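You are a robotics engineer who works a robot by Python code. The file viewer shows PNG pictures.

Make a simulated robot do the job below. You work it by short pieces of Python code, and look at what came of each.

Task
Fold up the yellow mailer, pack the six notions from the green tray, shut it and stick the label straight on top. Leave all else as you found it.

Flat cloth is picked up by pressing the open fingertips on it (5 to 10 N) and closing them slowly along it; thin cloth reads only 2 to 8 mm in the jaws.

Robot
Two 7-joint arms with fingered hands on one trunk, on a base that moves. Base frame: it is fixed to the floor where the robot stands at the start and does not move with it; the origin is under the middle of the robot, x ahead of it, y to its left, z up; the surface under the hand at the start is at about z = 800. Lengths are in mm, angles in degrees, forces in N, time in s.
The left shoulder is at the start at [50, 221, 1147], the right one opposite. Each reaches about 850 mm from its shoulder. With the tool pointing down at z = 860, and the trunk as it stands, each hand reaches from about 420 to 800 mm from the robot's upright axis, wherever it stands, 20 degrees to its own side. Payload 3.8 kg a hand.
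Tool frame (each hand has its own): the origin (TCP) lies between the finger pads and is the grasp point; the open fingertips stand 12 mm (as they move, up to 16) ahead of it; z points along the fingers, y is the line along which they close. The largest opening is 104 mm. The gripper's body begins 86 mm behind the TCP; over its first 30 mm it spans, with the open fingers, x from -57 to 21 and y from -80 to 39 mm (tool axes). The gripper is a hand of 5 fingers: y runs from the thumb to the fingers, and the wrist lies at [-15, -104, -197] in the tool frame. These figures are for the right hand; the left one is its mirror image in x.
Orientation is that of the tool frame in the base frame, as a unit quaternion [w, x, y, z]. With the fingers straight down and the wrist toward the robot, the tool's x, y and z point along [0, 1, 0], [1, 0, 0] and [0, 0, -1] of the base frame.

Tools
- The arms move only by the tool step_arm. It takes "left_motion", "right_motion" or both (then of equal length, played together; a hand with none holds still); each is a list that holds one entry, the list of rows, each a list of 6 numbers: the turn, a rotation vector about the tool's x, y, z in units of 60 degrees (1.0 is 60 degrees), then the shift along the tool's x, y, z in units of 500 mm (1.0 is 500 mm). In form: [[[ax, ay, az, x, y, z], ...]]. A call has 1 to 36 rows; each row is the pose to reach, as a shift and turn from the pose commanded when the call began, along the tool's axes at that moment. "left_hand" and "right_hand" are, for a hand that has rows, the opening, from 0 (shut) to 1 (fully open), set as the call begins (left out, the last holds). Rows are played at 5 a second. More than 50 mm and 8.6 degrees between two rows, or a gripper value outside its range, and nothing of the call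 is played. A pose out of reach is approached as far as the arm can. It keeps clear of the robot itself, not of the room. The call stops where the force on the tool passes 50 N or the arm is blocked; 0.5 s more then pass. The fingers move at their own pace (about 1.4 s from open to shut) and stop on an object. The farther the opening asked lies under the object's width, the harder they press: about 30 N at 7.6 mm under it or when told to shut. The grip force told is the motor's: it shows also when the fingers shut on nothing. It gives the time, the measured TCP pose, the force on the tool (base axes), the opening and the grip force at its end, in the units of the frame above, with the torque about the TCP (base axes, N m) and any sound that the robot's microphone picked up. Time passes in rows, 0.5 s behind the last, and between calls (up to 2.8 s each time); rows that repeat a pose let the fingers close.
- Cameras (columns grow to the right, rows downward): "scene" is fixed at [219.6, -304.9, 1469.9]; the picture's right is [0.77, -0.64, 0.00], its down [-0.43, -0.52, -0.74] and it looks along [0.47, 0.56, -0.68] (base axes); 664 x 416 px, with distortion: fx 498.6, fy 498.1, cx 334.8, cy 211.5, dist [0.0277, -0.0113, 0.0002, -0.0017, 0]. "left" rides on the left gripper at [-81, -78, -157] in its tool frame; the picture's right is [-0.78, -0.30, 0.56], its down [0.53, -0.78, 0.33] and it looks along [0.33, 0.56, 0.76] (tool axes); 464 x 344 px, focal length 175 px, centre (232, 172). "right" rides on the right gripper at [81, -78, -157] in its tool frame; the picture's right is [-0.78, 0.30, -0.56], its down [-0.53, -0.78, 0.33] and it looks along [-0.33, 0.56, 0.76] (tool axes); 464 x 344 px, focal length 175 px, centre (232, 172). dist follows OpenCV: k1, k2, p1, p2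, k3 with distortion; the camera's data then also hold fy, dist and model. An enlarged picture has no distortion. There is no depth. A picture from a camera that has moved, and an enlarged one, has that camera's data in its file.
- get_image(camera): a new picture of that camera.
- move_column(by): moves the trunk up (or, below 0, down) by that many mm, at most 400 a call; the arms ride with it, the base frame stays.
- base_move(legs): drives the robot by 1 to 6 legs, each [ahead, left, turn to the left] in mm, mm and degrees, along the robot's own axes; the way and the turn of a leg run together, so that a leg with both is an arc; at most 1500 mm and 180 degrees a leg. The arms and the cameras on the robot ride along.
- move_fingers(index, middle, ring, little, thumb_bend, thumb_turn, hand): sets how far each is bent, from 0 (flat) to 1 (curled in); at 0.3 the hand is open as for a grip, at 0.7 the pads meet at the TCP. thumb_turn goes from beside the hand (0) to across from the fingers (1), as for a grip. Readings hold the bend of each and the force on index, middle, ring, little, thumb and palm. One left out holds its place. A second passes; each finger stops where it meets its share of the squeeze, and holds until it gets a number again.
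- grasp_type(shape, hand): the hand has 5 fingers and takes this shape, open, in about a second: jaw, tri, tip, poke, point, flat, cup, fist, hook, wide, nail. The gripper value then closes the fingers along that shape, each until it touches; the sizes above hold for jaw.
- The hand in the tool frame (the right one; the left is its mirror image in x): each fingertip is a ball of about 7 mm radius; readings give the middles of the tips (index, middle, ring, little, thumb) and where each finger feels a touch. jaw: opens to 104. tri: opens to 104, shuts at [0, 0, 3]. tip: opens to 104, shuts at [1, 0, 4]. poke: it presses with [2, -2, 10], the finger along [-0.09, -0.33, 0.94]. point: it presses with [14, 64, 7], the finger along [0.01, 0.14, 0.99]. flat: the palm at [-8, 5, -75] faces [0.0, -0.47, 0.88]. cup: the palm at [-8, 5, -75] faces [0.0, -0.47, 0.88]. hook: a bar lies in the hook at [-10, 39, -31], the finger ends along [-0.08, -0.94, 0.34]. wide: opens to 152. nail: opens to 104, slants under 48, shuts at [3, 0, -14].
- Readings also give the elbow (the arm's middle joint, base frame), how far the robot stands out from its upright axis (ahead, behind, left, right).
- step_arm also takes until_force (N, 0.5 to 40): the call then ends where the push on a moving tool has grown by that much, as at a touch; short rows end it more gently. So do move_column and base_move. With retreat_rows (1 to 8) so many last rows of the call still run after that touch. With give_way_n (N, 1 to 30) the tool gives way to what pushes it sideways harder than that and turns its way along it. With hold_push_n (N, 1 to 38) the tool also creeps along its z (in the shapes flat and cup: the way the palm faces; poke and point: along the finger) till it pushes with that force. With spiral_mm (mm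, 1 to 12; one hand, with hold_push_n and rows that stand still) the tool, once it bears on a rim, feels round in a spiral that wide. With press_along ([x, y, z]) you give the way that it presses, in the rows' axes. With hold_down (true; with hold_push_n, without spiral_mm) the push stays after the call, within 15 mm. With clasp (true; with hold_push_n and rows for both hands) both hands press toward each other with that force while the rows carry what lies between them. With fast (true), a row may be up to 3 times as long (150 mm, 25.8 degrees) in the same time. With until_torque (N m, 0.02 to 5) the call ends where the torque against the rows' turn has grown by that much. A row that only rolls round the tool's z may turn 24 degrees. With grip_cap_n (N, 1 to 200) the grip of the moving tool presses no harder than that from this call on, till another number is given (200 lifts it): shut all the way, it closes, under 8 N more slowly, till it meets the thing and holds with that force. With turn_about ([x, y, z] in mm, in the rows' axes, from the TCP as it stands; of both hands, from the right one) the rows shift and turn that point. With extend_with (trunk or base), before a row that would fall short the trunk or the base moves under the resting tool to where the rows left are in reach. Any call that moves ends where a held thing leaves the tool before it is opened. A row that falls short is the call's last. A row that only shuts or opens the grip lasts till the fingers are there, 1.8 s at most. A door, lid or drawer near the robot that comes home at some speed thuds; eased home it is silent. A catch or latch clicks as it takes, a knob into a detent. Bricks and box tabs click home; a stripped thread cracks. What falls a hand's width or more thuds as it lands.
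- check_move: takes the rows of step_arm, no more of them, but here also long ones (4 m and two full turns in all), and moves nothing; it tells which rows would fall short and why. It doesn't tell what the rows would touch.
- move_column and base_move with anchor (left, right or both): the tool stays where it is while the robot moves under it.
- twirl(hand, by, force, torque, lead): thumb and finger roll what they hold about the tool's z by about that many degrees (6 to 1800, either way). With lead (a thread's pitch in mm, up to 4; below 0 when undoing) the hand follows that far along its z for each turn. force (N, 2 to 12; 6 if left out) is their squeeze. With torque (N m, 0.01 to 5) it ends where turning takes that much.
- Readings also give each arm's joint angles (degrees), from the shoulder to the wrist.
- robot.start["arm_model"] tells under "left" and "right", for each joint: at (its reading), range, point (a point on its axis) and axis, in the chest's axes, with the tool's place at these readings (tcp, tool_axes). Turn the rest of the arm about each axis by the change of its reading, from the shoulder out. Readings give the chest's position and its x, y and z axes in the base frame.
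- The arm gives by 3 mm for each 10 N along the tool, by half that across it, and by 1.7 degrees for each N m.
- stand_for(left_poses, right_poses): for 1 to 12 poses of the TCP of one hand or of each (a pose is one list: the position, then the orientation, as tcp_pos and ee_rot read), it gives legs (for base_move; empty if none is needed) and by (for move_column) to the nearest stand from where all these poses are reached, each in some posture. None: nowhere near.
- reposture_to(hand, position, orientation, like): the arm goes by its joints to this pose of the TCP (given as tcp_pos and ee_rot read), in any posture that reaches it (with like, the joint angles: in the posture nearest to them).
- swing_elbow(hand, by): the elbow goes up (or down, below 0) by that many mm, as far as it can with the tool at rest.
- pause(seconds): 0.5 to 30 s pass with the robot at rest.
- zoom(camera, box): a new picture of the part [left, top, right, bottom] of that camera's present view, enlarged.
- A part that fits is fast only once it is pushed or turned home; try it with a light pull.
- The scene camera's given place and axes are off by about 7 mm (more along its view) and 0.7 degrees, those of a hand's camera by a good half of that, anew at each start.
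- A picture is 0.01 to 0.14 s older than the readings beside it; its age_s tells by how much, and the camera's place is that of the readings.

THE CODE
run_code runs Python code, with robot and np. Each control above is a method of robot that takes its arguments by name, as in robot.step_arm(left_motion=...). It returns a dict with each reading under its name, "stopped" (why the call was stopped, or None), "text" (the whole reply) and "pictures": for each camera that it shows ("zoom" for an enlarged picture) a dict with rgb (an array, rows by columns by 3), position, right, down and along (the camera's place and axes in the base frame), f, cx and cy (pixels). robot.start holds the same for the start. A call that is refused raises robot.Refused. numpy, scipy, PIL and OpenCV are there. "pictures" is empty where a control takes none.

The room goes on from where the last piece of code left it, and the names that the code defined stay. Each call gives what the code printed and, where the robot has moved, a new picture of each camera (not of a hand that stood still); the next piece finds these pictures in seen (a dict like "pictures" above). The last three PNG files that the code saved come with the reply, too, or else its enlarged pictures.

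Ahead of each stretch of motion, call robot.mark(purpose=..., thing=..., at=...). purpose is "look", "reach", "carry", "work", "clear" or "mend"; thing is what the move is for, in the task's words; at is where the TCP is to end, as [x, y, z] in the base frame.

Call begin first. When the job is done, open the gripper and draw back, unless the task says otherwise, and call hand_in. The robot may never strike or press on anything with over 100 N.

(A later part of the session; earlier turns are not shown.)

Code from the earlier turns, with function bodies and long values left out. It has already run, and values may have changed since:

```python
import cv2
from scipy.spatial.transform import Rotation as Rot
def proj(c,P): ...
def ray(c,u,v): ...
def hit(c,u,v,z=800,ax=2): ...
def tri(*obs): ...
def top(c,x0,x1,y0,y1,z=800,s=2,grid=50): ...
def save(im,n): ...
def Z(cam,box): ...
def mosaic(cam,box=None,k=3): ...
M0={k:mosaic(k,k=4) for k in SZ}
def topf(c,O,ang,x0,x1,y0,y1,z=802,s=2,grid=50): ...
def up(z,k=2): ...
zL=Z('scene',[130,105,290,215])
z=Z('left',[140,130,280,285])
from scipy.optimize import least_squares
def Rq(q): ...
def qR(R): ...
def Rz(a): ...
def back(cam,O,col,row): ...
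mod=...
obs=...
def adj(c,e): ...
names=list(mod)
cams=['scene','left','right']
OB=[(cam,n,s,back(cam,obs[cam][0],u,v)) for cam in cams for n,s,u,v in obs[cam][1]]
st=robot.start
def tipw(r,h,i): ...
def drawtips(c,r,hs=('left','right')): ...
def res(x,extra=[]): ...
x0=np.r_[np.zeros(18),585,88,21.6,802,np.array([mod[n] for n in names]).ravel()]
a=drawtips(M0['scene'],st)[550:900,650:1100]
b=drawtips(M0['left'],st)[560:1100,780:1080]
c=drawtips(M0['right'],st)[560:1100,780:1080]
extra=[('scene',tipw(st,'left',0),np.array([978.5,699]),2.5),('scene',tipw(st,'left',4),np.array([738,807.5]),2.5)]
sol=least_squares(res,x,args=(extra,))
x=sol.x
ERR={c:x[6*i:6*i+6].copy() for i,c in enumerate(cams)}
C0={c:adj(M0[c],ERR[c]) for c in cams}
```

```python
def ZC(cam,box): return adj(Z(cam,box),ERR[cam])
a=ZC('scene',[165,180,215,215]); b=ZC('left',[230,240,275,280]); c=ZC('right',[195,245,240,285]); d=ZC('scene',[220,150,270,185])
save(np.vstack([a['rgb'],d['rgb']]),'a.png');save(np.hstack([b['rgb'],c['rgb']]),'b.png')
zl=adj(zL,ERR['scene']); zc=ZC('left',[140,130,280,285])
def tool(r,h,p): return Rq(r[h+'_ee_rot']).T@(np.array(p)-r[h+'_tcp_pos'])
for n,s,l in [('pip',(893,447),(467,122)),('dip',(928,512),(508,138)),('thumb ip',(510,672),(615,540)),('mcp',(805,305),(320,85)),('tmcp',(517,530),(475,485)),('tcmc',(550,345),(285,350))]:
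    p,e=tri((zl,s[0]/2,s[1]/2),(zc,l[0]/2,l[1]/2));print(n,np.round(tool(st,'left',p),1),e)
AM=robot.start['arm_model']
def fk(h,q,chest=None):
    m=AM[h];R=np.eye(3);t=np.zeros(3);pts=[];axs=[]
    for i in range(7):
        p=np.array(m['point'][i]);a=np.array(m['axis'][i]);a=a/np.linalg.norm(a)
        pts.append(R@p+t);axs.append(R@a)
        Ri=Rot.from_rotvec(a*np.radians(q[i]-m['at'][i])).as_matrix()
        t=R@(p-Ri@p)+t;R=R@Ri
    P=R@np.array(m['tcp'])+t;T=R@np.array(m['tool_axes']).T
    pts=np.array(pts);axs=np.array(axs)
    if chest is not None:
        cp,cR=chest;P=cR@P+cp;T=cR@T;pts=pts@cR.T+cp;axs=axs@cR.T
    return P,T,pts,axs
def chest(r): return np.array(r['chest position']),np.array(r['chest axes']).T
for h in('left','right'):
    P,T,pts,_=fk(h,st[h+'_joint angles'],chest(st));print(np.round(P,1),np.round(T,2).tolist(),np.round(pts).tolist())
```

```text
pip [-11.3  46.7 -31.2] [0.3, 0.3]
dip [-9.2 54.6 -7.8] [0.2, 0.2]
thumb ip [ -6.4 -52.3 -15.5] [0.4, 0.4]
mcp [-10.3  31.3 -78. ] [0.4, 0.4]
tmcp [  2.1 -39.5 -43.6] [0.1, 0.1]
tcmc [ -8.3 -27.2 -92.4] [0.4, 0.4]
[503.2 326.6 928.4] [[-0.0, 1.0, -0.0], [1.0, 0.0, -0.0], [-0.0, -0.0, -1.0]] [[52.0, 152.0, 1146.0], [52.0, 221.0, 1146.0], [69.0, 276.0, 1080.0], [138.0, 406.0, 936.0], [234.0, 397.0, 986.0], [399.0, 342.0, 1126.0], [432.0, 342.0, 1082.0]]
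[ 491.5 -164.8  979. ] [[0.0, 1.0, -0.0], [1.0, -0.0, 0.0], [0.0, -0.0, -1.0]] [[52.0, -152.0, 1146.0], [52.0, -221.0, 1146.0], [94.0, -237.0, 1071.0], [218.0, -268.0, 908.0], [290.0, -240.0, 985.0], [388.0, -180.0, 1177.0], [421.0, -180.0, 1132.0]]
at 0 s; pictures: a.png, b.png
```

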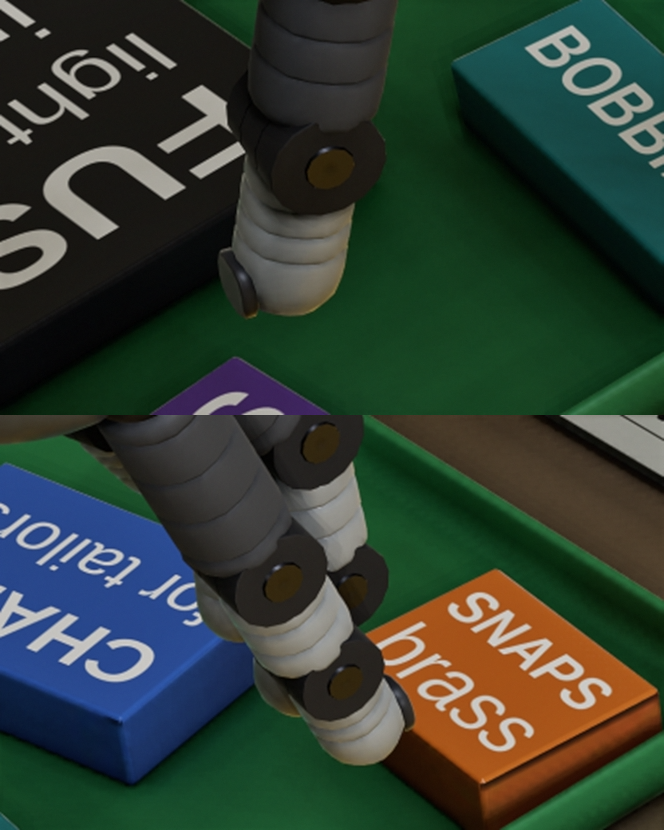

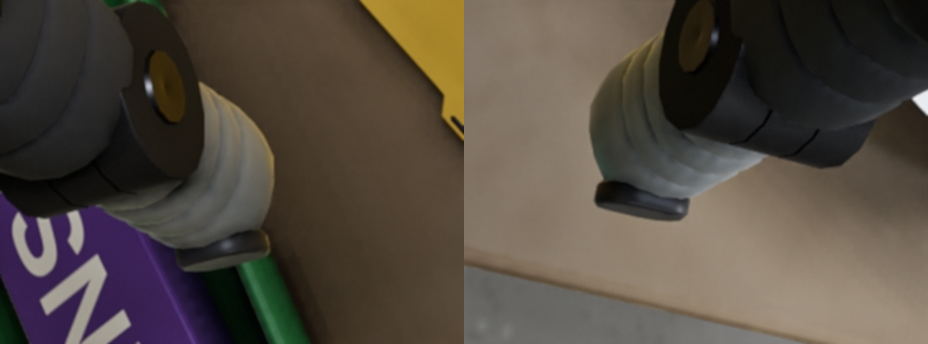

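```python
from scipy.spatial.transform import Slerp
def Rx(a): return Rot.from_euler('x',a,degrees=True).as_matrix()
def Ry(a): return Rot.from_euler('y',a,degrees=True).as_matrix()
A=lambda *a: np.array(a,float)
BOX={'p':A(589.2,82.4,800.0),'a':21.52}
def W(p,box=None): box=box or BOX; return Rz(box['a'])@np.array(p,float)+box['p']
def B(p,box=None): box=box or BOX; return Rz(-box['a'])@(np.array(p,float)-box['p'])
R0=np.array([[0,1,0],[1,0,0],[0,0,-1.]])
def ori(yaw=0,pitch=0,roll=0,box=True):
    # pitch>0: fingers tilt toward tool +y (forward); roll>0: fingertips tilt to the hand's left
    return Rz(yaw+(BOX['a'] if box else 0))@Ry(-pitch)@Rx(roll)@R0
# panel model
ANG0=dict(F=0,Bk=0,L=0,Fl=0,eFL=0,eFR=0,eBL=0,eBR=0,wL=0,wR=0,sL=0,tL=0,iL=0,sR=0,tR=0,iR=0)
def panels(an):
    out={}
    def T(R,p): M=np.eye(4);M[:3,:3]=R;M[:3,3]=p;return M
    def put(n,M,pts): out[n]=np.array([(M@[a,b,0,1])[:3] for a,b in pts])
    put('base',np.eye(4),[(80,128),(80,-128),(-80,-128),(-80,128)])
    MF=T(Ry(an['F']),[-80,0,0]); put('F',MF,[(0,126.3),(-78.3,126.3),(-78.3,10.7),(-68,0),(-78.3,-10.7),(-78.3,-126.3),(0,-126.3)])
    MB=T(Ry(-an['Bk']),[80,0,0]); put('Bk',MB,[(0,126.3),(78.5,126.3),(78.5,-126.3),(0,-126.3)])
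    ML=MB@T(Ry(-an['L']),[78.5,0,0]); put('L',ML,[(0,118.6),(156.5,118.6),(156.5,-118.6),(0,-118.6)])
    Mf=ML@T(Ry(-an['Fl']),[156.5,0,0]); put('Fl',Mf,[(0,113.5),(54,113.5),(68,108),(74,94),(74,-94),(68,-108),(54,-113.5),(0,-113.5)])
    for s,n in((1,'L'),(-1,'R')):
        ear=[(2.5,0),(2.5,71),(6,75),(60.3,75),(73,49.8),(76,0)]
        put('eF'+n,MF@T(Rx(s*an['eF'+n]),[0,s*126.3,0]),[(-a,s*b) for a,b in ear])
        put('eB'+n,MB@T(Rx(s*an['eB'+n]),[0,s*126.3,0]),[(a,s*b) for a,b in ear])
        put('w'+n,ML@T(Rx(s*an['w'+n]),[0,s*118.6,0]),[(a,s*b) for a,b in[(2,0),(6,17),(17,34),(38,52),(69,68.8),(125.2,68.8),(150,0)]])
        M=T(Rx(s*an['s'+n]),[0,s*128,0]);put('s'+n,M,[(81.2,0),(81.2,s*80.3),(-81.2,s*80.3),(-81.2,0)])
        M=M@T(Rx(s*an['t'+n]),[0,s*80.3,0]);put('t'+n,M,[(77,0),(77,s*6.5),(-77,s*6.5),(-77,0)])
        M=M@T(Rx(s*an['i'+n]),[0,s*6.5,0]);put('i'+n,M,[(77,0),(74.1,s*76.3),(-74.1,s*76.3),(-77,0)])
        for k in(1,-1): put('slot%s%d'%(n,k),np.eye(4),[(k*26,s*120.4),(k*58.5,s*120.4),(k*58.5,s*124.6),(k*26,s*124.6)])
    return out
def overlay(c,an,box=None,im=None,col=(255,0,0),only=None):
    im=c['rgb'].copy() if im is None else im
    for n,P in panels(an).items():
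        if only and n not in only: continue
        uv=proj(c,np.array([W(p,box) for p in P]))
        if np.all(np.isfinite(uv)) and np.abs(uv).max()<2e4: cv2.polylines(im,[(uv*16).astype(np.int32)],True,col,1,cv2.LINE_AA,4)
    return im
ANG=dict(ANG0)
c=dict(C0['scene']);c['rgb']=overlay(c,ANG)
save(topf(c,BOX['p'],BOX['a'],-170,400,-310,310,z=800,s=2.2,grid=0),'a.png')
LIM={h:np.array(AM[h]['range']) for h in AM}
def ik(h,P,R,q0,ch,w=0.02):
    def f(q):
        p,T,_,_=fk(h,q,ch);return np.r_[(p-P),np.degrees(Rot.from_matrix(T@R.T).as_rotvec())*4,w*(q-q0)]
    s=least_squares(f,np.clip(q0,LIM[h][:,0]+1.1,LIM[h][:,1]-1.1),bounds=(LIM[h][:,0]+1,LIM[h][:,1]-1))
    return s.x,np.linalg.norm(s.fun[:6])
S=dict(st)
def pose(h,r=None): r=r or S; return np.array(r[h+'_tcp_pos'],float),Rq(r[h+'_ee_rot'])
CMD={h:pose(h) for h in('left','right')}
def path(start,wps,v=40,w=7.5):
    """straight pieces through waypoints [(P,R)], v mm and w deg a row at most"""
    out=[];P0,Ra=start
    for wp in wps:
        P,R=wp[:2];vv=wp[2] if len(wp)>2 else v
        n=max(1,int(np.ceil(max(np.linalg.norm(P-P0)/vv,np.degrees(Rot.from_matrix(Ra.T@R).magnitude())/w))))
        sl=Slerp([0,1],Rot.from_matrix([Ra,R]))
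        out+=[(P0+(P-P0)*k/n,sl(k/n).as_matrix()) for k in range(1,n+1)];P0,Ra=P,R
    return out
def rows(h,ps):
    P0,Ra=CMD[h]
    return [[list(map(float,np.r_[np.degrees(Rot.from_matrix(Ra.T@R).as_rotvec())/60,Ra.T@(P-P0)/500])) for P,R in ps]]
def chk(h,wps,v=40):
    r=robot.check_move(**{h+'_motion':rows(h,wps)});return r['text']
for h,p,R in[('left',W([20,110,10]),ori(-90)),('left',W([20,110,10]),ori(-60)),('right',W([-135,-40,0]),ori(0,10)),('right',W([250,-200,0]),ori(90,10))]:
    q,e=ik(h,p,R,np.array(S[h+'_joint angles']),chest(S));print(h,np.round(q),round(e,1),np.round(fk(h,q,chest(S))[2][[3,5]]).tolist());print(chk(h,[(p,R)]))
```

```text
left [ 41.  22. -12.  79.  58. -88. -56.] 0.0 [[224.0, 323.0, 931.0], [543.0, 295.0, 1007.0]]
every row is in reach
left fingertips at the last pose, as now bent (base frame): [[583.0, 136.0, 807.0], [599.0, 141.0, 806.0], [616.0, 147.0, 810.0], [628.0, 155.0, 829.0], [546.0, 247.0, 808.0]]
left [ 32.  26. -14.  94.  45. -76. -22.] 0.0 [[187.0, 340.0, 915.0], [495.0, 269.0, 1007.0]]
every row is in reach
left fingertips at the last pose, as now bent (base frame): [[609.0, 151.0, 807.0], [620.0, 164.0, 806.0], [632.0, 177.0, 810.0], [639.0, 190.0, 829.0], [521.0, 229.0, 808.0]]
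right [ 16.  11. -34. 116.   1. -70.  18.] 0.0 [[115.0, -261.0, 862.0], [356.0, -69.0, 976.0]]
every row is in reach
right fingertips at the last pose, as now bent (base frame): [[530.0, 22.0, 808.0], [538.0, 6.0, 807.0], [543.0, -10.0, 811.0], [544.0, -26.0, 830.0], [425.0, -26.0, 789.0]]
right [  80.   -6.   -9.   11.   51.  -60. -111.] 223.2 [[337.0, -188.0, 1083.0], [656.0, -150.0, 1013.0]]
right hand would fall short: row 1 (row 1: the arm is stretched; short by 217.0 mm and 52.0 degrees; no clear posture reaches the last pose from here; it does with the base 300.0 mm ahead and 0.0 to the left and the trunk moved by -150.0; with extend_with the robot looks for a place from which the rows are in reach)
right fingertips at the last pose, as now bent (base frame): [[869.0, 38.0, 808.0], [884.0, 46.0, 807.0], [900.0, 51.0, 811.0], [916.0, 52.0, 829.0], [917.0, -67.0, 789.0]]
at 0 s; pictures: scene, a.png
```

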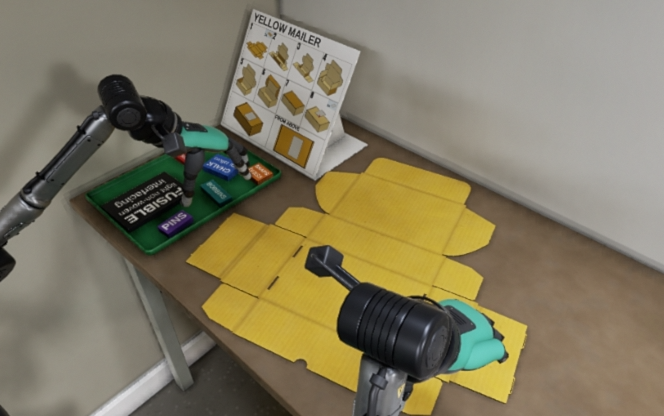

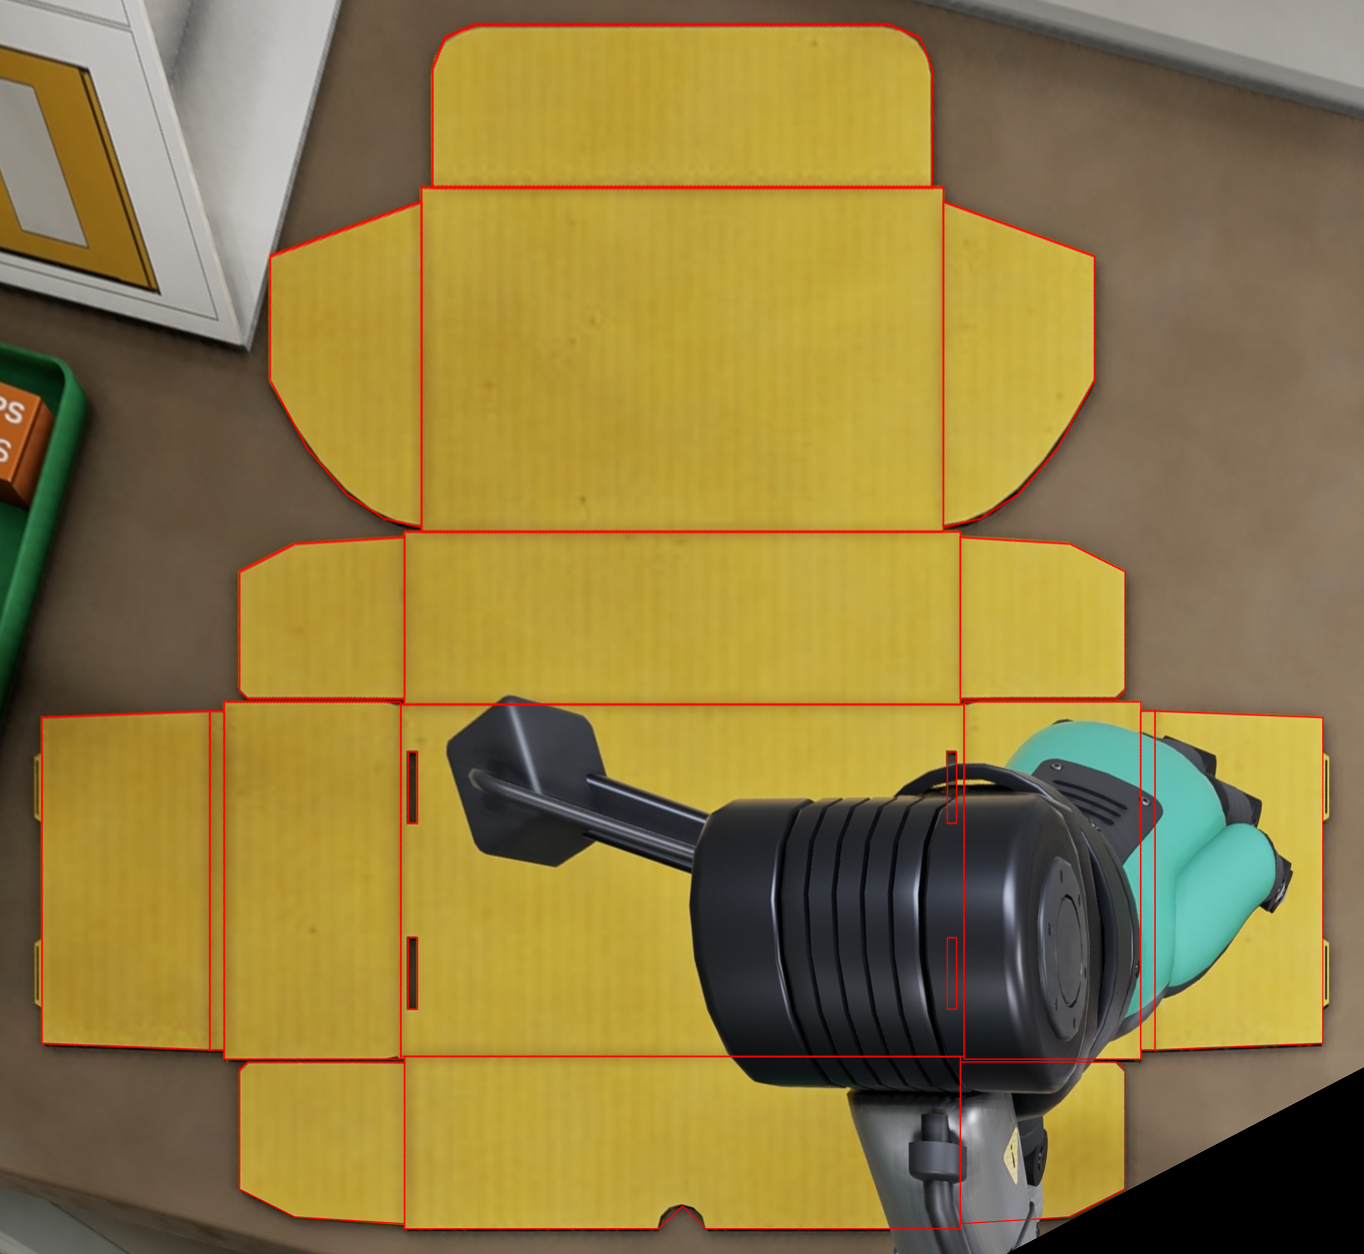

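```python
from scipy.interpolate import PchipInterpolator
LOG=[]
def upd(r,show=True,hs=None):
    global S
    S=dict(S);S.update({k:v for k,v in r.items() if k!='pictures'});LOG.append({k:v for k,v in r.items() if k!='pictures'})
    if show:
        print('t',r.get('clock'),'stopped:',r['stopped'])
        for ln in r['text'].split('\n'):
            if not ln.startswith(('left_','right_','clock','chest','trunk','robot x','stands')): print('  |',ln)
        for h in hs or('left','right'):
            print(' ',h,'box',np.round(B(S[h+'_tcp_pos']),1).tolist(),'F',np.round(Rz(-BOX['a'])@S[h+'_ft_force'],1).tolist(),'w',S[h+'_gripper_width'],'ff',S[h+'_finger forces'],'q',np.round(S[h+'_joint angles']).astype(int).tolist())
    return r
def smooth(start,wps,n=None,v=42,w=7.6):
    Ps=[start[0]]+[np.array(a[0],float) for a in wps];Rs=[start[1]]+[a[1] for a in wps]
    d=[max(np.linalg.norm(Ps[i+1]-Ps[i])/v,np.degrees(Rot.from_matrix(Rs[i].T@Rs[i+1]).magnitude())/w,1e-3) for i in range(len(wps))]
    s=np.r_[0,np.cumsum(d)];f=PchipInterpolator(s,np.array(Ps));sl=Slerp(s,Rot.from_matrix(Rs))
    m=n or max(1,int(np.ceil(s[-1]*1.12)))
    while True:
        u=np.arange(1,m+1)/m;u=np.clip((0.7*u+0.3*(3*u*u-2*u**3))*s[-1],0,s[-1])
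        out=[(f(a),sl(a).as_matrix()) for a in u];pp=[start]+out
        ok=all(np.linalg.norm(pp[i+1][0]-pp[i][0])<49 and np.degrees(Rot.from_matrix(pp[i][1].T@pp[i+1][1]).magnitude())<8.4 for i in range(m))
        if ok: return out
        m+=1
def play(L=None,R=None,lh=None,rh=None,show=True,**kw):
    a={}
    if L is not None:a['left_motion']=rows('left',L)
    if R is not None:a['right_motion']=rows('right',R)
    if lh is not None:a['left_hand']=float(lh)
    if rh is not None:a['right_hand']=float(rh)
    r=robot.step_arm(**a,**kw);upd(r,show,[h for h,p in(('left',L),('right',R)) if p is not None] if show!='both' else None)
    for h,p in(('left',L),('right',R)):
        if p is None: continue
        err=np.linalg.norm(p[-1][0]-S[h+'_tcp_pos'])
        if r['stopped'] or 'hold_push_n' in kw or 'give_way_n' in kw or err>8 or ('until_force' in kw and err>2.5):
            CMD[h]=pose(h)
            if show and err>2.5: print('  ',h,'off last row by',round(err,1))
        else: CMD[h]=p[-1]
    return r
def plan(L=None,R=None,v=42,w=7.6):
    pl=smooth(CMD['left'],L,v=v,w=w) if L else None; pr=smooth(CMD['right'],R,v=v,w=w) if R else None
    if pl and pr:
        while len(pl)!=len(pr):
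            n=max(len(pl),len(pr));pl=smooth(CMD['left'],L,n,v,w);pr=smooth(CMD['right'],R,n,v,w)
    return pl,pr
def check(pl=None,pr=None):
    a={}
    if pl:a['left_motion']=rows('left',pl)
    if pr:a['right_motion']=rows('right',pr)
    t=robot.check_move(**a)['text'];return '\n'.join(l for l in t.split('\n') if 'fingertips at' not in l and not l.startswith('at '))
def go(L=None,R=None,v=42,w=7.6,force=False,**kw):
    pl,pr=plan(L,R,v,w);t=check(pl,pr)
    if 'fall short' in t and not force: raise RuntimeError(t)
    return play(pl,pr,**kw)
def mark(p,t,at): robot.mark(purpose=p,thing=t,at=[float(a) for a in at])
def tips(h): return np.round([B(tipw(S,h,i)) for i in range(5)],1)
HL=(W([30,95,30]),ori(-65)); PR=(W([-150,-55,35]),ori(0,8))
mark('reach','yellow mailer',PR[0])
upd(robot.grasp_type(shape='nail',hand='right'),hs=['right']);print(S['right_fingertips'],S['right_bend'])
go([HL],[PR],rh=0.42)
print(S['right_fingertips'],S['right_bend'])
a=ZC('right',[200,140,290,260]);save(up(a),'a.png')
uv=proj(C0['scene'],S['right_tcp_pos'])/4;print(uv)
b=ZC('scene',[uv[0]-70,uv[1]-50,uv[0]+60,min(416,uv[1]+35)]);save(up(b),'b.png')
```

```text
t 0.9 stopped: None
  right box [-183.0, -192.5, 179.1] F [0.3, -0.0, -0.3] w 103.5 ff [0.1, 0.0, 0.0, 0.0, 0.0, 0.0] q [37, 10, -12, 125, 9, -115, 17]
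[[1.3, 58.1, 3.4], [-9.5, -3.0, -43.3], [-24.5, -7.5, -49.9], [-35.8, -9.9, -55.3], [0.1, -58.5, 1.4]] [0.31, 0.9, 0.92, 0.92, 0.3, 0.97]
t 3.0 stopped: None
  | left joints allow a turn about the tool's z of: [80.0, -180.0]
  | right joints allow a turn about the tool's z of: [60.0, -220.0]
  left box [30.0, 94.4, 31.3] F [0.1, -0.3, -0.6] w 103.6 ff [0.0, 0.1, 0.0, 0.0, 0.1, 0.0] q [39, 27, -19, 89, 50, -77, -25]
  right box [-147.3, -56.8, 34.4] F [-1.0, -0.3, 0.3] w 43.8 ff [0.0, 0.0, 0.1, 0.0, 0.0, 0.0] q [19, 13, -32, 120, 6, -78, 17]
[[1.1, 29.5, -13.8], [-9.1, -4.4, -46.1], [-25.0, -7.7, -56.0], [-37.2, -8.0, -61.1], [0.7, -29.0, -15.0]] [0.62, 0.93, 0.95, 0.96, 0.41, 1.0]
[334.12980929 361.68877629]
at 3 s; pictures: scene, right, left, a.png, b.png
```

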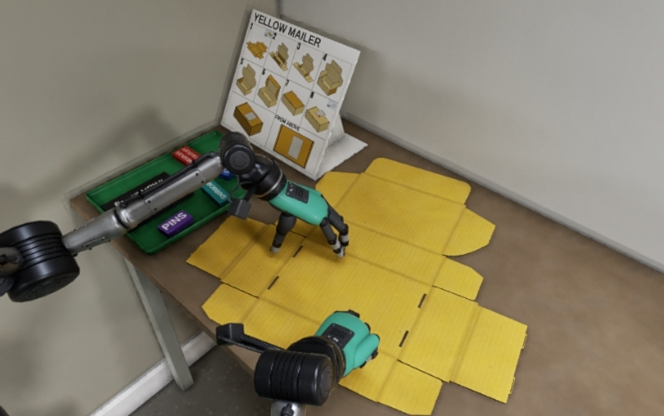

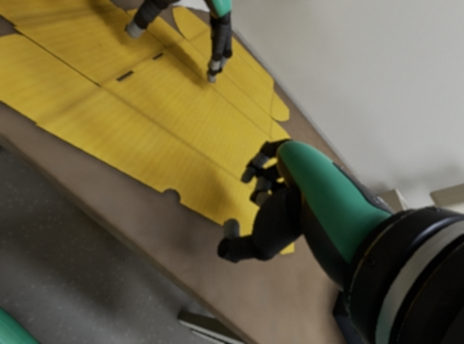

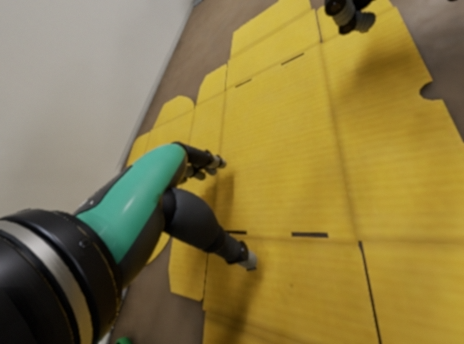

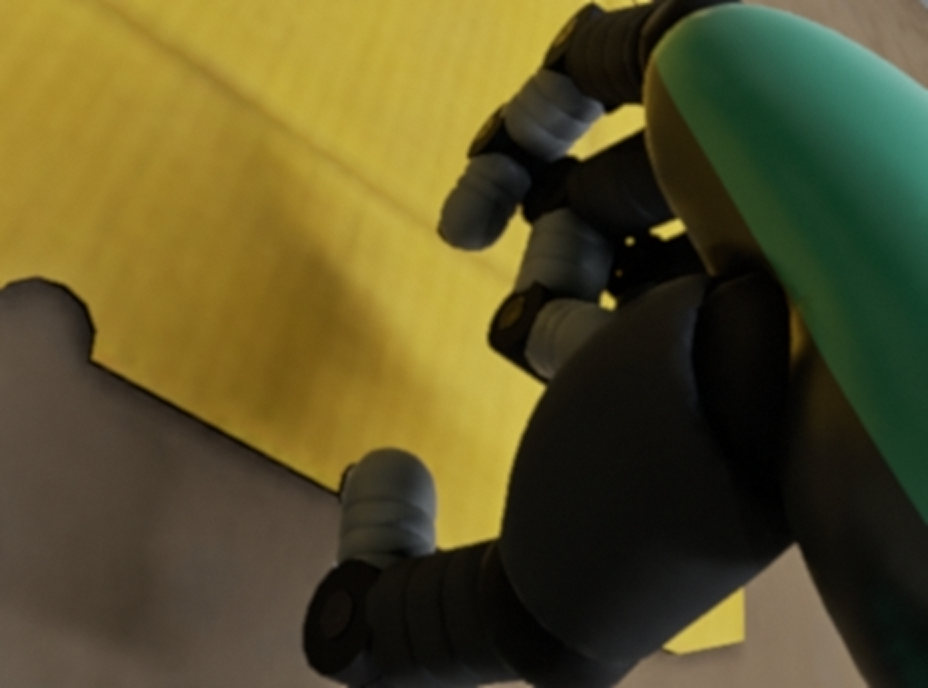

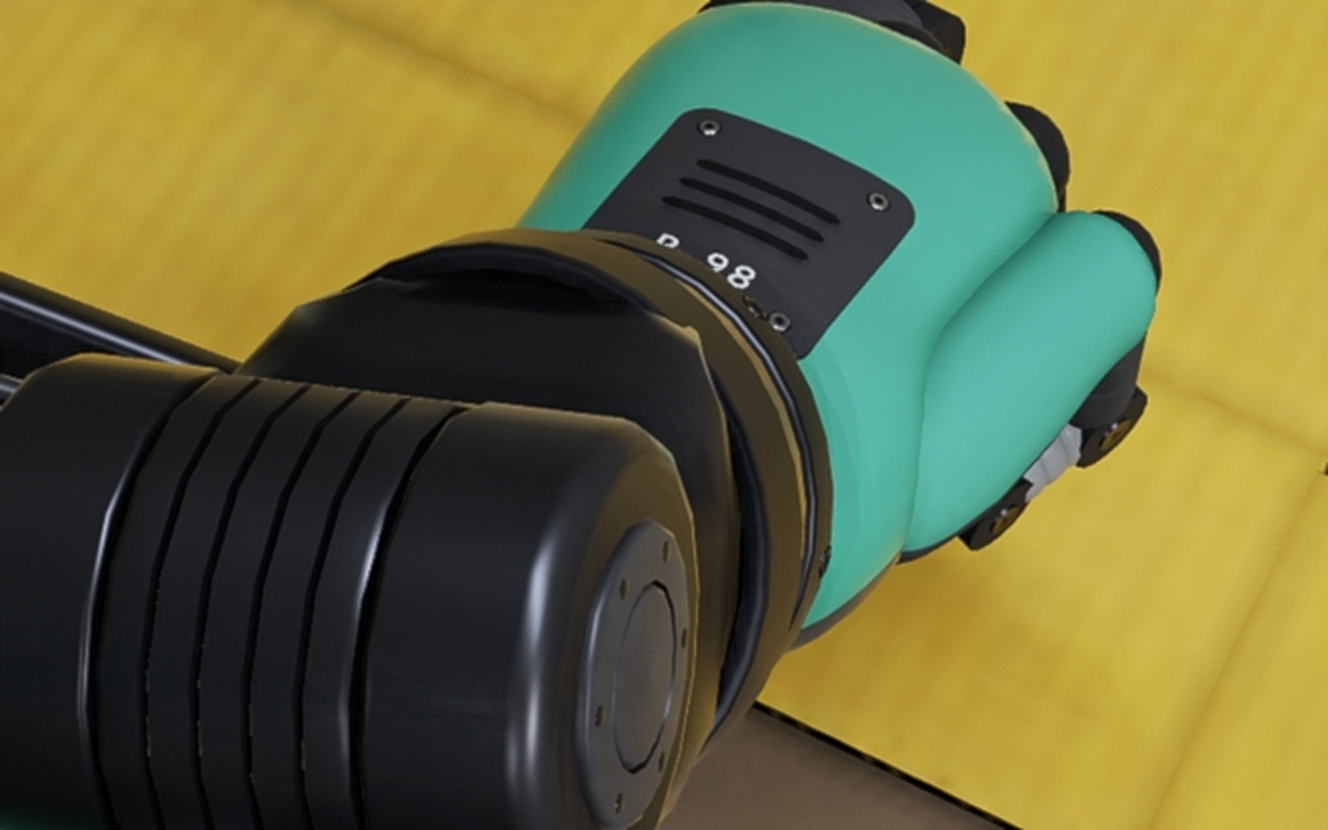

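```python
def hit_tool(c,u,v,h,x):
    o,d=ray(c,u,v);P,R=pose(h);o=R.T@(o-P);d=R.T@d;return o+d*(x-o[0])/d[0]
print('IP',hit_tool(a,337/2,612/2,'right',7.5),'tip',hit_tool(a,388/2,492/2,'right',0.7),'nail',hit_tool(a,347/2,468/2,'right',3))
print('DIP',hit_tool(a,485/2,130/2,'right',9),'PIP',hit_tool(a,562/2,35/2,'right',10),'tip',hit_tool(a,478/2,212/2,'right',1))
b=ZC('left',[310,0,390,58]);c=ZC('right',[210,210,255,270]);save(up(b),'a.png');save(up(c),'b.png')
TR1=ZC('scene',[80,130,290,265]);save(up(TR1),'c.png')
print(tips('right'),tips('left'))
```

```text
IP [  7.5        -47.12327611 -20.16122   ] tip [  0.7        -24.80972238 -12.3146892 ] nail [  3.         -20.02362537   0.13333976]
DIP [  9.          44.85162662 -21.63806886] PIP [ 10.          58.30885218 -40.79848246] tip [  1.          32.76892377 -14.47480409]
[[-120.   -55.7   52.1]
 [-157.9  -65.9   79.5]
 [-162.5  -81.8   88.9]
 [-163.5  -93.9   93.9]
 [-178.1  -56.1   45.3]] [[ 49.6  39.4  28.3]
 [ 65.2  45.9  28.2]
 [ 81.   52.7  31.7]
 [ 93.2  61.1  50. ]
 [  5.1 148.3  28.8]]
at 3 s; pictures: a.png, b.png, c.png
```

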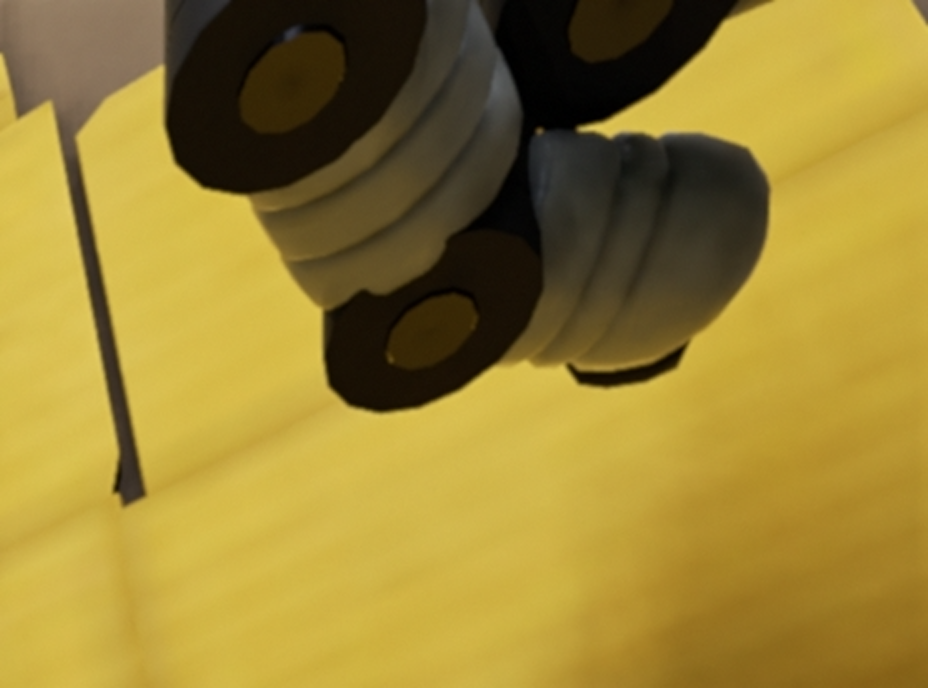

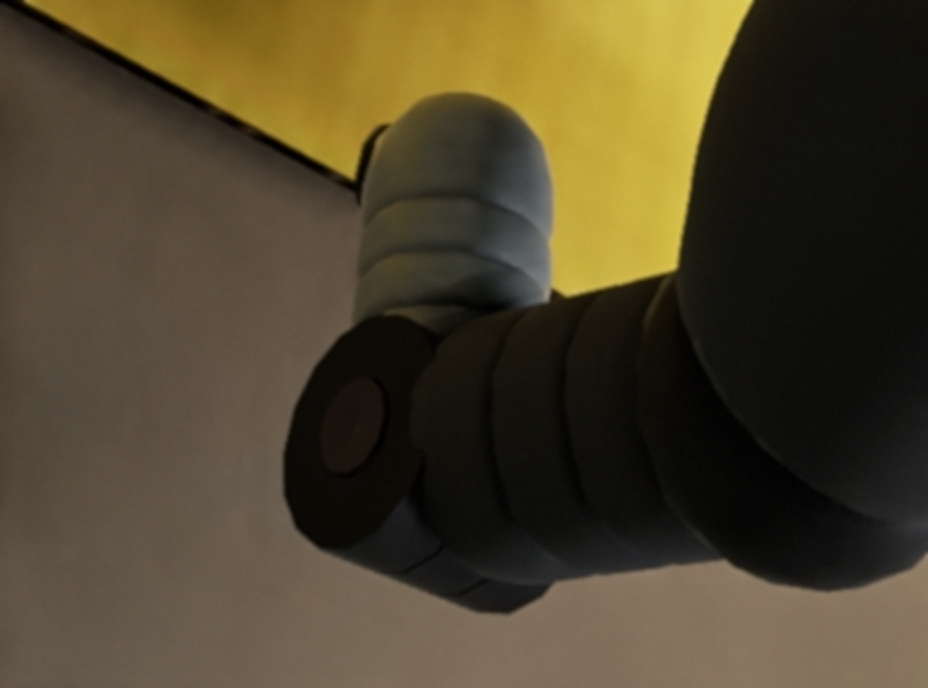

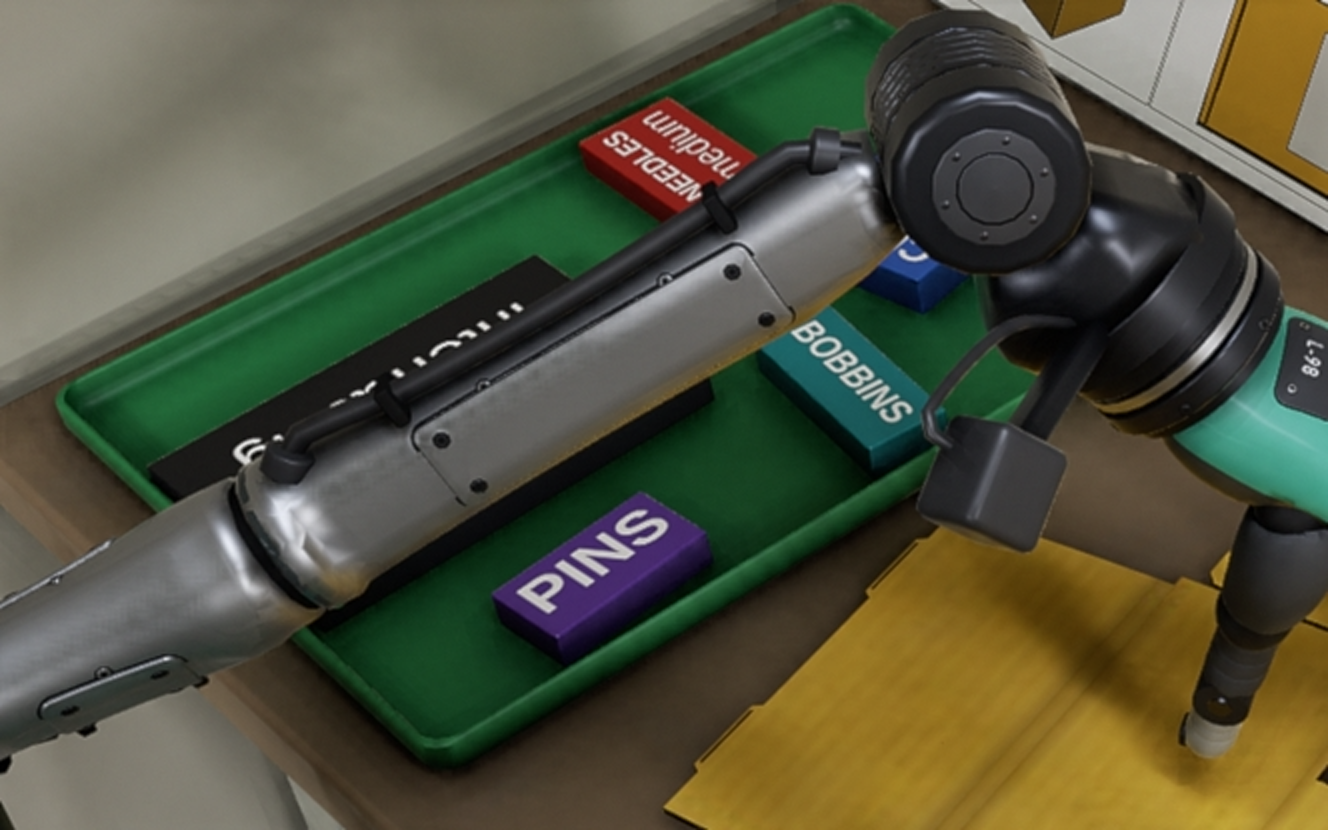

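```python
def line(h,P,R=None,step=4):
    P0,Ra=CMD[h];R=Ra if R is None else R
    return path((P0,Ra),[(np.array(P,float),R)],v=step)
def tcp_for(tipP,R,off): return np.array(tipP,float)-R@np.array(off,float)
mark('work','yellow mailer',W([30,95,9]))
play(L=line('left',W([30,95,4]),step=5),until_force=5)
print(tips('left'))
play(L=[CMD['left']]*3,hold_push_n=12,hold_down=True)
print(tips('left'))
TH=A(0.7,-29,-15)
Rr=ori(0,5); 
P1=tcp_for(W([-174,-55,20]),Rr,TH);P2=tcp_for(W([-174,-55,2]),Rr,TH)
mark('reach','front wall of the mailer',P2)
play(R=path(CMD['right'],[(P1,Rr,13),(P2,Rr,2.5)]),until_force=2)
print(tips('right'))
c=ZC('right',[200,190,270,270]);save(up(c),'b.png')
```

```text
t 4.7 stopped: stopped in row 6 (left hand): the force on the tool changed by as much as was asked; the commanded pose now lies on the row's line, as far along as the tool got
  | left joints allow a turn about the tool's z of: [80.0, -170.0]
  | stopped in row 6 (left hand): the force on the tool changed by as much as was asked; the commanded pose now lies on the row's line, as far along as the tool got
  left box [31.7, 94.0, 14.2] F [-0.3, 0.3, 1.5] w 103.8 ff [0.1, 1.0, 0.0, 0.1, 0.0, 0.0] q [38, 27, -19, 88, 50, -74, -26]
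   left off last row by 10.4
[[ 51.4  39.1  11.5]
 [ 67.   45.6  11.5]
 [ 82.7  52.4  14.9]
 [ 94.9  61.   33.3]
 [  6.7 147.9  11.4]]
t 5.7 stopped: None
  | left joints allow a turn about the tool's z of: [80.0, -170.0]
  left box [31.2, 93.1, 12.9] F [-0.8, 1.7, 10.7] w 103.4 ff [0.0, 9.3, 0.0, 0.1, 0.8, 0.1] q [37, 26, -19, 88, 50, -73, -26]
[[ 51.   38.2  10.8]
 [ 66.3  44.3  10.8]
 [ 82.3  51.5  14.4]
 [ 94.2  60.2  32.8]
 [  5.9 146.4   8.8]]
t 8.9 stopped: stopped in row 11 (right hand): the force on the tool changed by as much as was asked; the commanded pose now lies on the row's line, as far along as the tool got
  | right joints allow a turn about the tool's z of: [60.0, -210.0]
  | stopped in row 11 (right hand): the force on the tool changed by as much as was asked; the commanded pose now lies on the row's line, as far along as the tool got
  right box [-142.1, -57.9, -3.7] F [-0.1, 0.3, 1.1] w 43.9 ff [0.1, 0.1, 0.0, 0.0, 0.0, 0.0] q [19, 13, -33, 114, 6, -75, 17]
   right off last row by 7.3
[[-113.9  -56.9   12.7]
 [-150.6  -67.2   41.8]
 [-154.7  -83.1   51.3]
 [-155.5  -95.3   56.3]
 [-172.3  -57.3    8.6]]
at 9 s; pictures: scene, right, left, b.png
```

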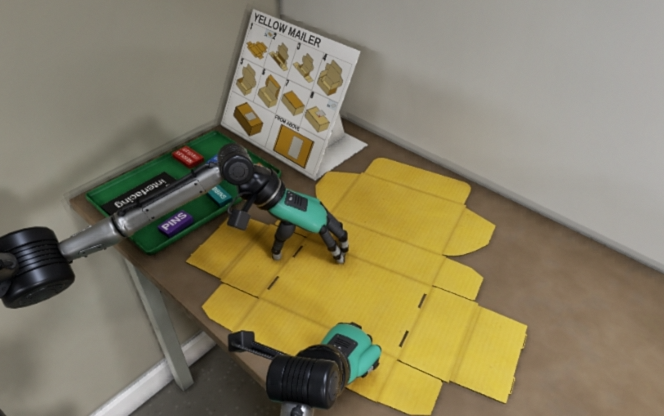

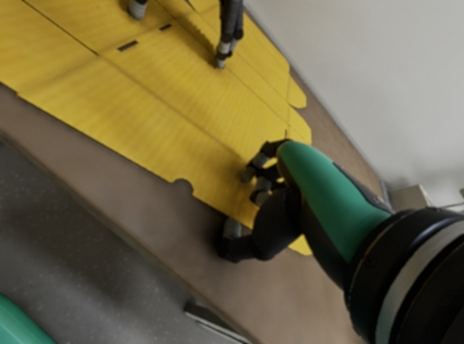

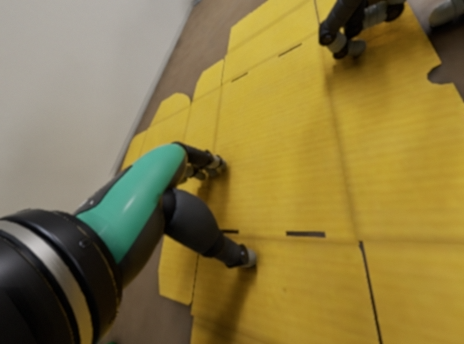

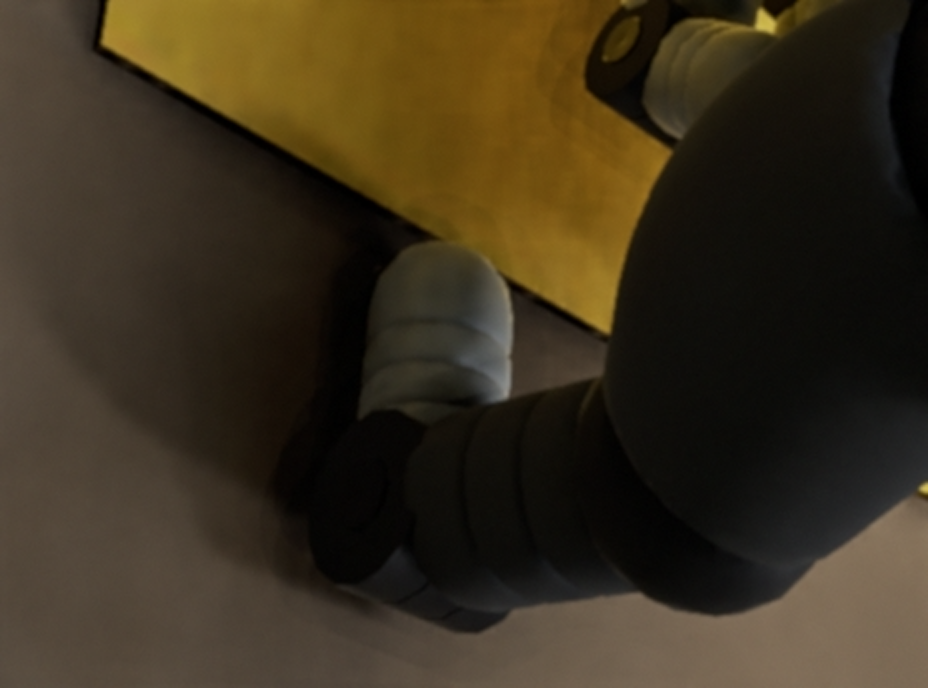

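```python
sol=least_squares(lambda x:np.r_[res(x,extra),(x[21]-801.7)/0.3],x);x=sol.x
ERR={c:x[6*i:6*i+6].copy() for i,c in enumerate(cams)};C0={c:adj(M0[c],ERR[c]) for c in cams}
print(np.round(x[18:22],2),sol.cost,{n:np.round(v,1).tolist() for n,v in zip(names,x[22:].reshape(-1,2))})
BOX={'p':A(x[18],x[19],801.7),'a':float(x[20])}
def dW(v): return Rz(BOX['a'])@np.array(v,float)
P=CMD['right'][0]+dW([14,0,-0.5]);mark('work','front wall of the mailer',P)
play(R=line('right',P,step=1.5),until_force=4,show='both')
print(tips('right'),S['right_fingertips'])
c=ZC('right',[170,170,270,270]);save(up(c),'b.png')
c=ZC('left',[370,0,464,90]);save(up(c),'a.png')
```

```text
[588.24  82.33  21.52 801.64] 23.184921718193465 {'sb1': [58.3, 122.1], 'sb0': [25.9, 122.0], 'sf1': [-25.8, 122.1], 'sf0': [-58.3, 122.1], 'ib': [73.7, 290.1], 'if': [-73.8, 290.0], 'ob': [80.9, 207.6], 'of': [-80.9, 207.5], 'eb1': [140.0, 200.5], 'eb0': [152.5, 175.5], 'ef1': [-139.6, 200.6], 'ef0': [-152.4, 175.2], 'w1': [282.6, 186.7], 'w0': [226.6, 186.8], 'lid': [313.8, 118.1], 'fw': [-157.7, 126.0], 'n': [-157.5, 10.7]}
t 10.9 stopped: stopped in row 7 (right hand): the force on the tool changed by as much as was asked; the commanded pose now lies on the row's line, as far along as the tool got
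  | right joints allow a turn about the tool's z of: [60.0, -210.0]
  | stopped in row 7 (right hand): the force on the tool changed by as much as was asked; the commanded pose now lies on the row's line, as far along as the tool got
  left box [31.1, 94.1, 12.1] F [-2.6, 2.5, 10.9] w 93.6 ff [0.1, 9.1, 0.1, 0.0, 2.4, 0.0] q [37, 26, -19, 88, 50, -74, -26]
  right box [-134.3, -56.8, -5.0] F [-1.3, 0.4, 2.5] w 43.9 ff [0.1, 0.0, 0.0, 0.0, 3.8, 0.0] q [20, 12, -33, 113, 6, -75, 16]
   right off last row by 7.4
[[-106.2  -55.7   11.4]
 [-142.9  -66.1   40.5]
 [-147.   -82.    50. ]
 [-147.8  -94.2   55. ]
 [-165.5  -55.8    6.9]] [[1.1, 29.5, -13.8], [-9.1, -4.4, -46.1], [-25.0, -7.7, -56.0], [-37.2, -8.0, -61.1], [1.1, -30.0, -14.6]]
at 11 s; pictures: scene, right, b.png, a.png
```

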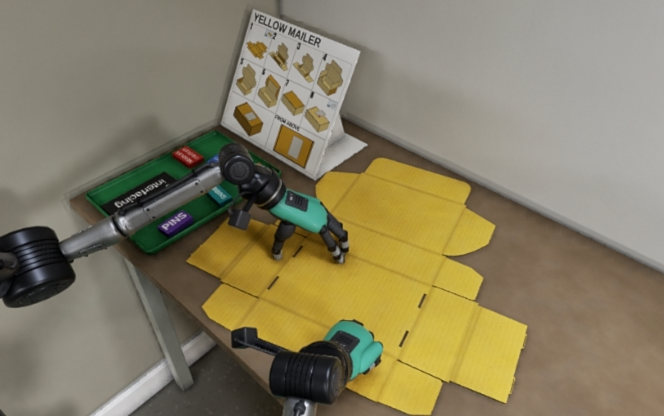

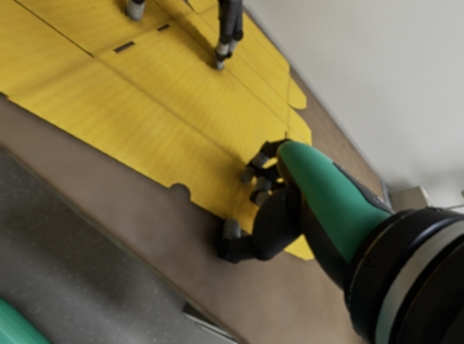

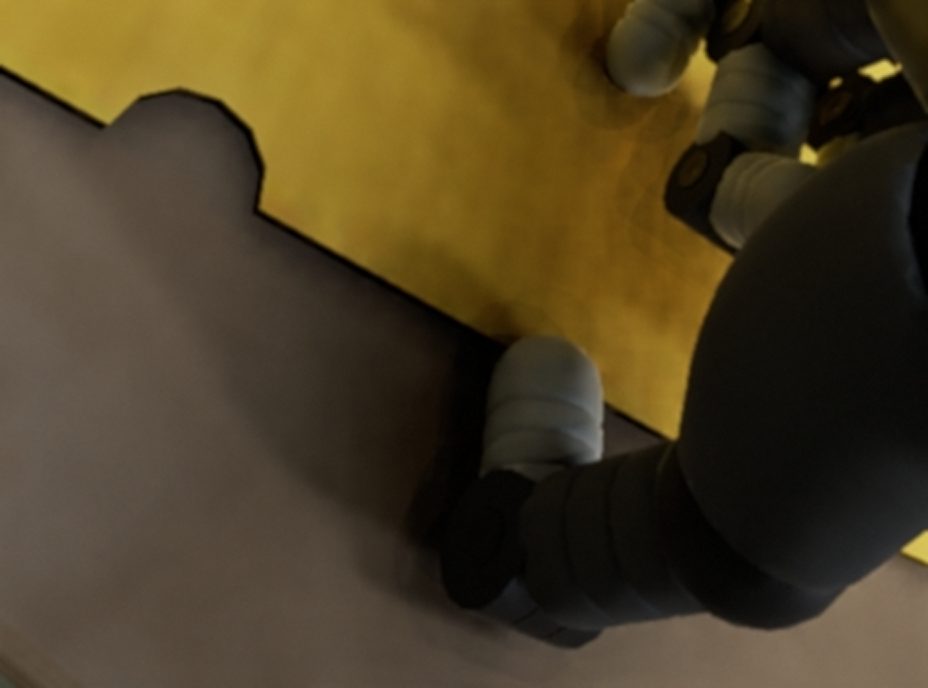

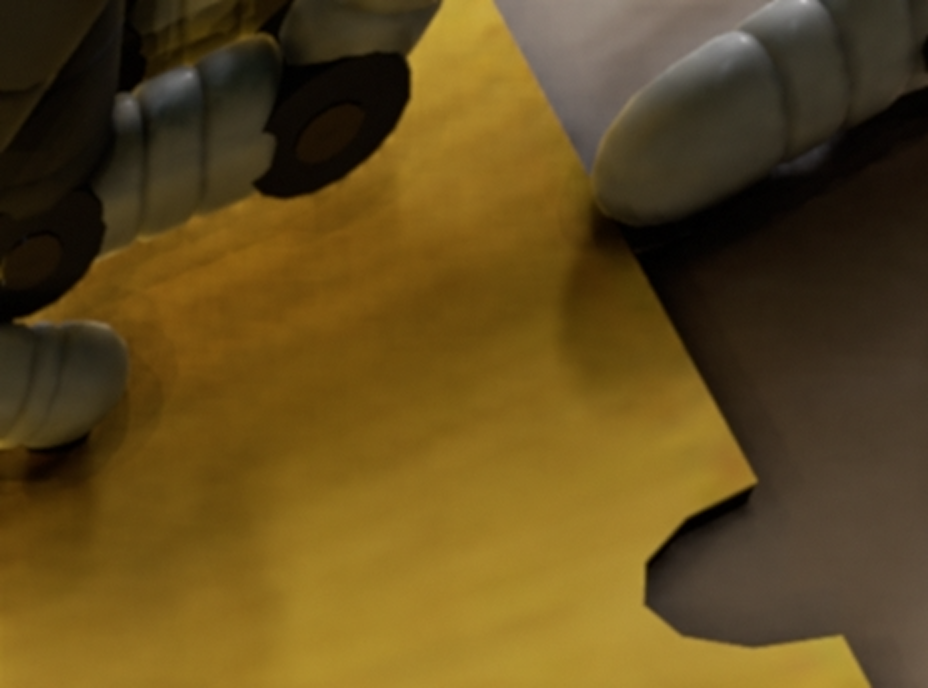

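```python
Pn,Rn=CMD['right']
def arcF(th,pre=2.0,Lr=78.): 
    t=np.radians(th);return Pn+dW([Lr-(Lr-pre)*np.cos(t),0,(Lr-pre)*np.sin(t)])
ps=[(Pn+dW([1.2,0,-0.3]),Rn),(Pn+dW([2.2,0,-0.3]),Rn)]+[(arcF(t,2.2),Rn) for t in(1,2.5,4.5,7,10,13)]
play(R=ps,show='both')
print(tips('right'),S['right_fingertips'])
c=ZC('right',[170,170,270,270]);save(up(c),'b.png')
c=ZC('left',[370,0,464,90]);save(up(c),'a.png')
```

```text
t 15.9 stopped: None
  | right joints allow a turn about the tool's z of: [60.0, -210.0]
  left box [31.0, 93.4, 10.3] F [-0.2, 0.7, 10.9] w 93.5 ff [0.0, 9.6, 0.0, 0.0, 2.1, 0.1] q [37, 26, -19, 88, 50, -73, -26]
  right box [-130.4, -58.6, 9.2] F [0.3, 0.1, -0.3] w 43.8 ff [0.1, 0.0, 0.0, 0.1, 0.1, 0.0] q [22, 13, -34, 113, 8, -77, 18]
[[-102.3  -57.5   25.6]
 [-138.9  -67.8   54.7]
 [-143.1  -83.7   64.2]
 [-143.9  -96.    69.2]
 [-160.6  -57.1   21.2]] [[1.1, 29.5, -13.8], [-9.1, -4.4, -46.1], [-25.0, -7.7, -56.0], [-37.2, -8.0, -61.1], [1.5, -29.0, -14.7]]
at 16 s; pictures: scene, right, b.png, a.png
```

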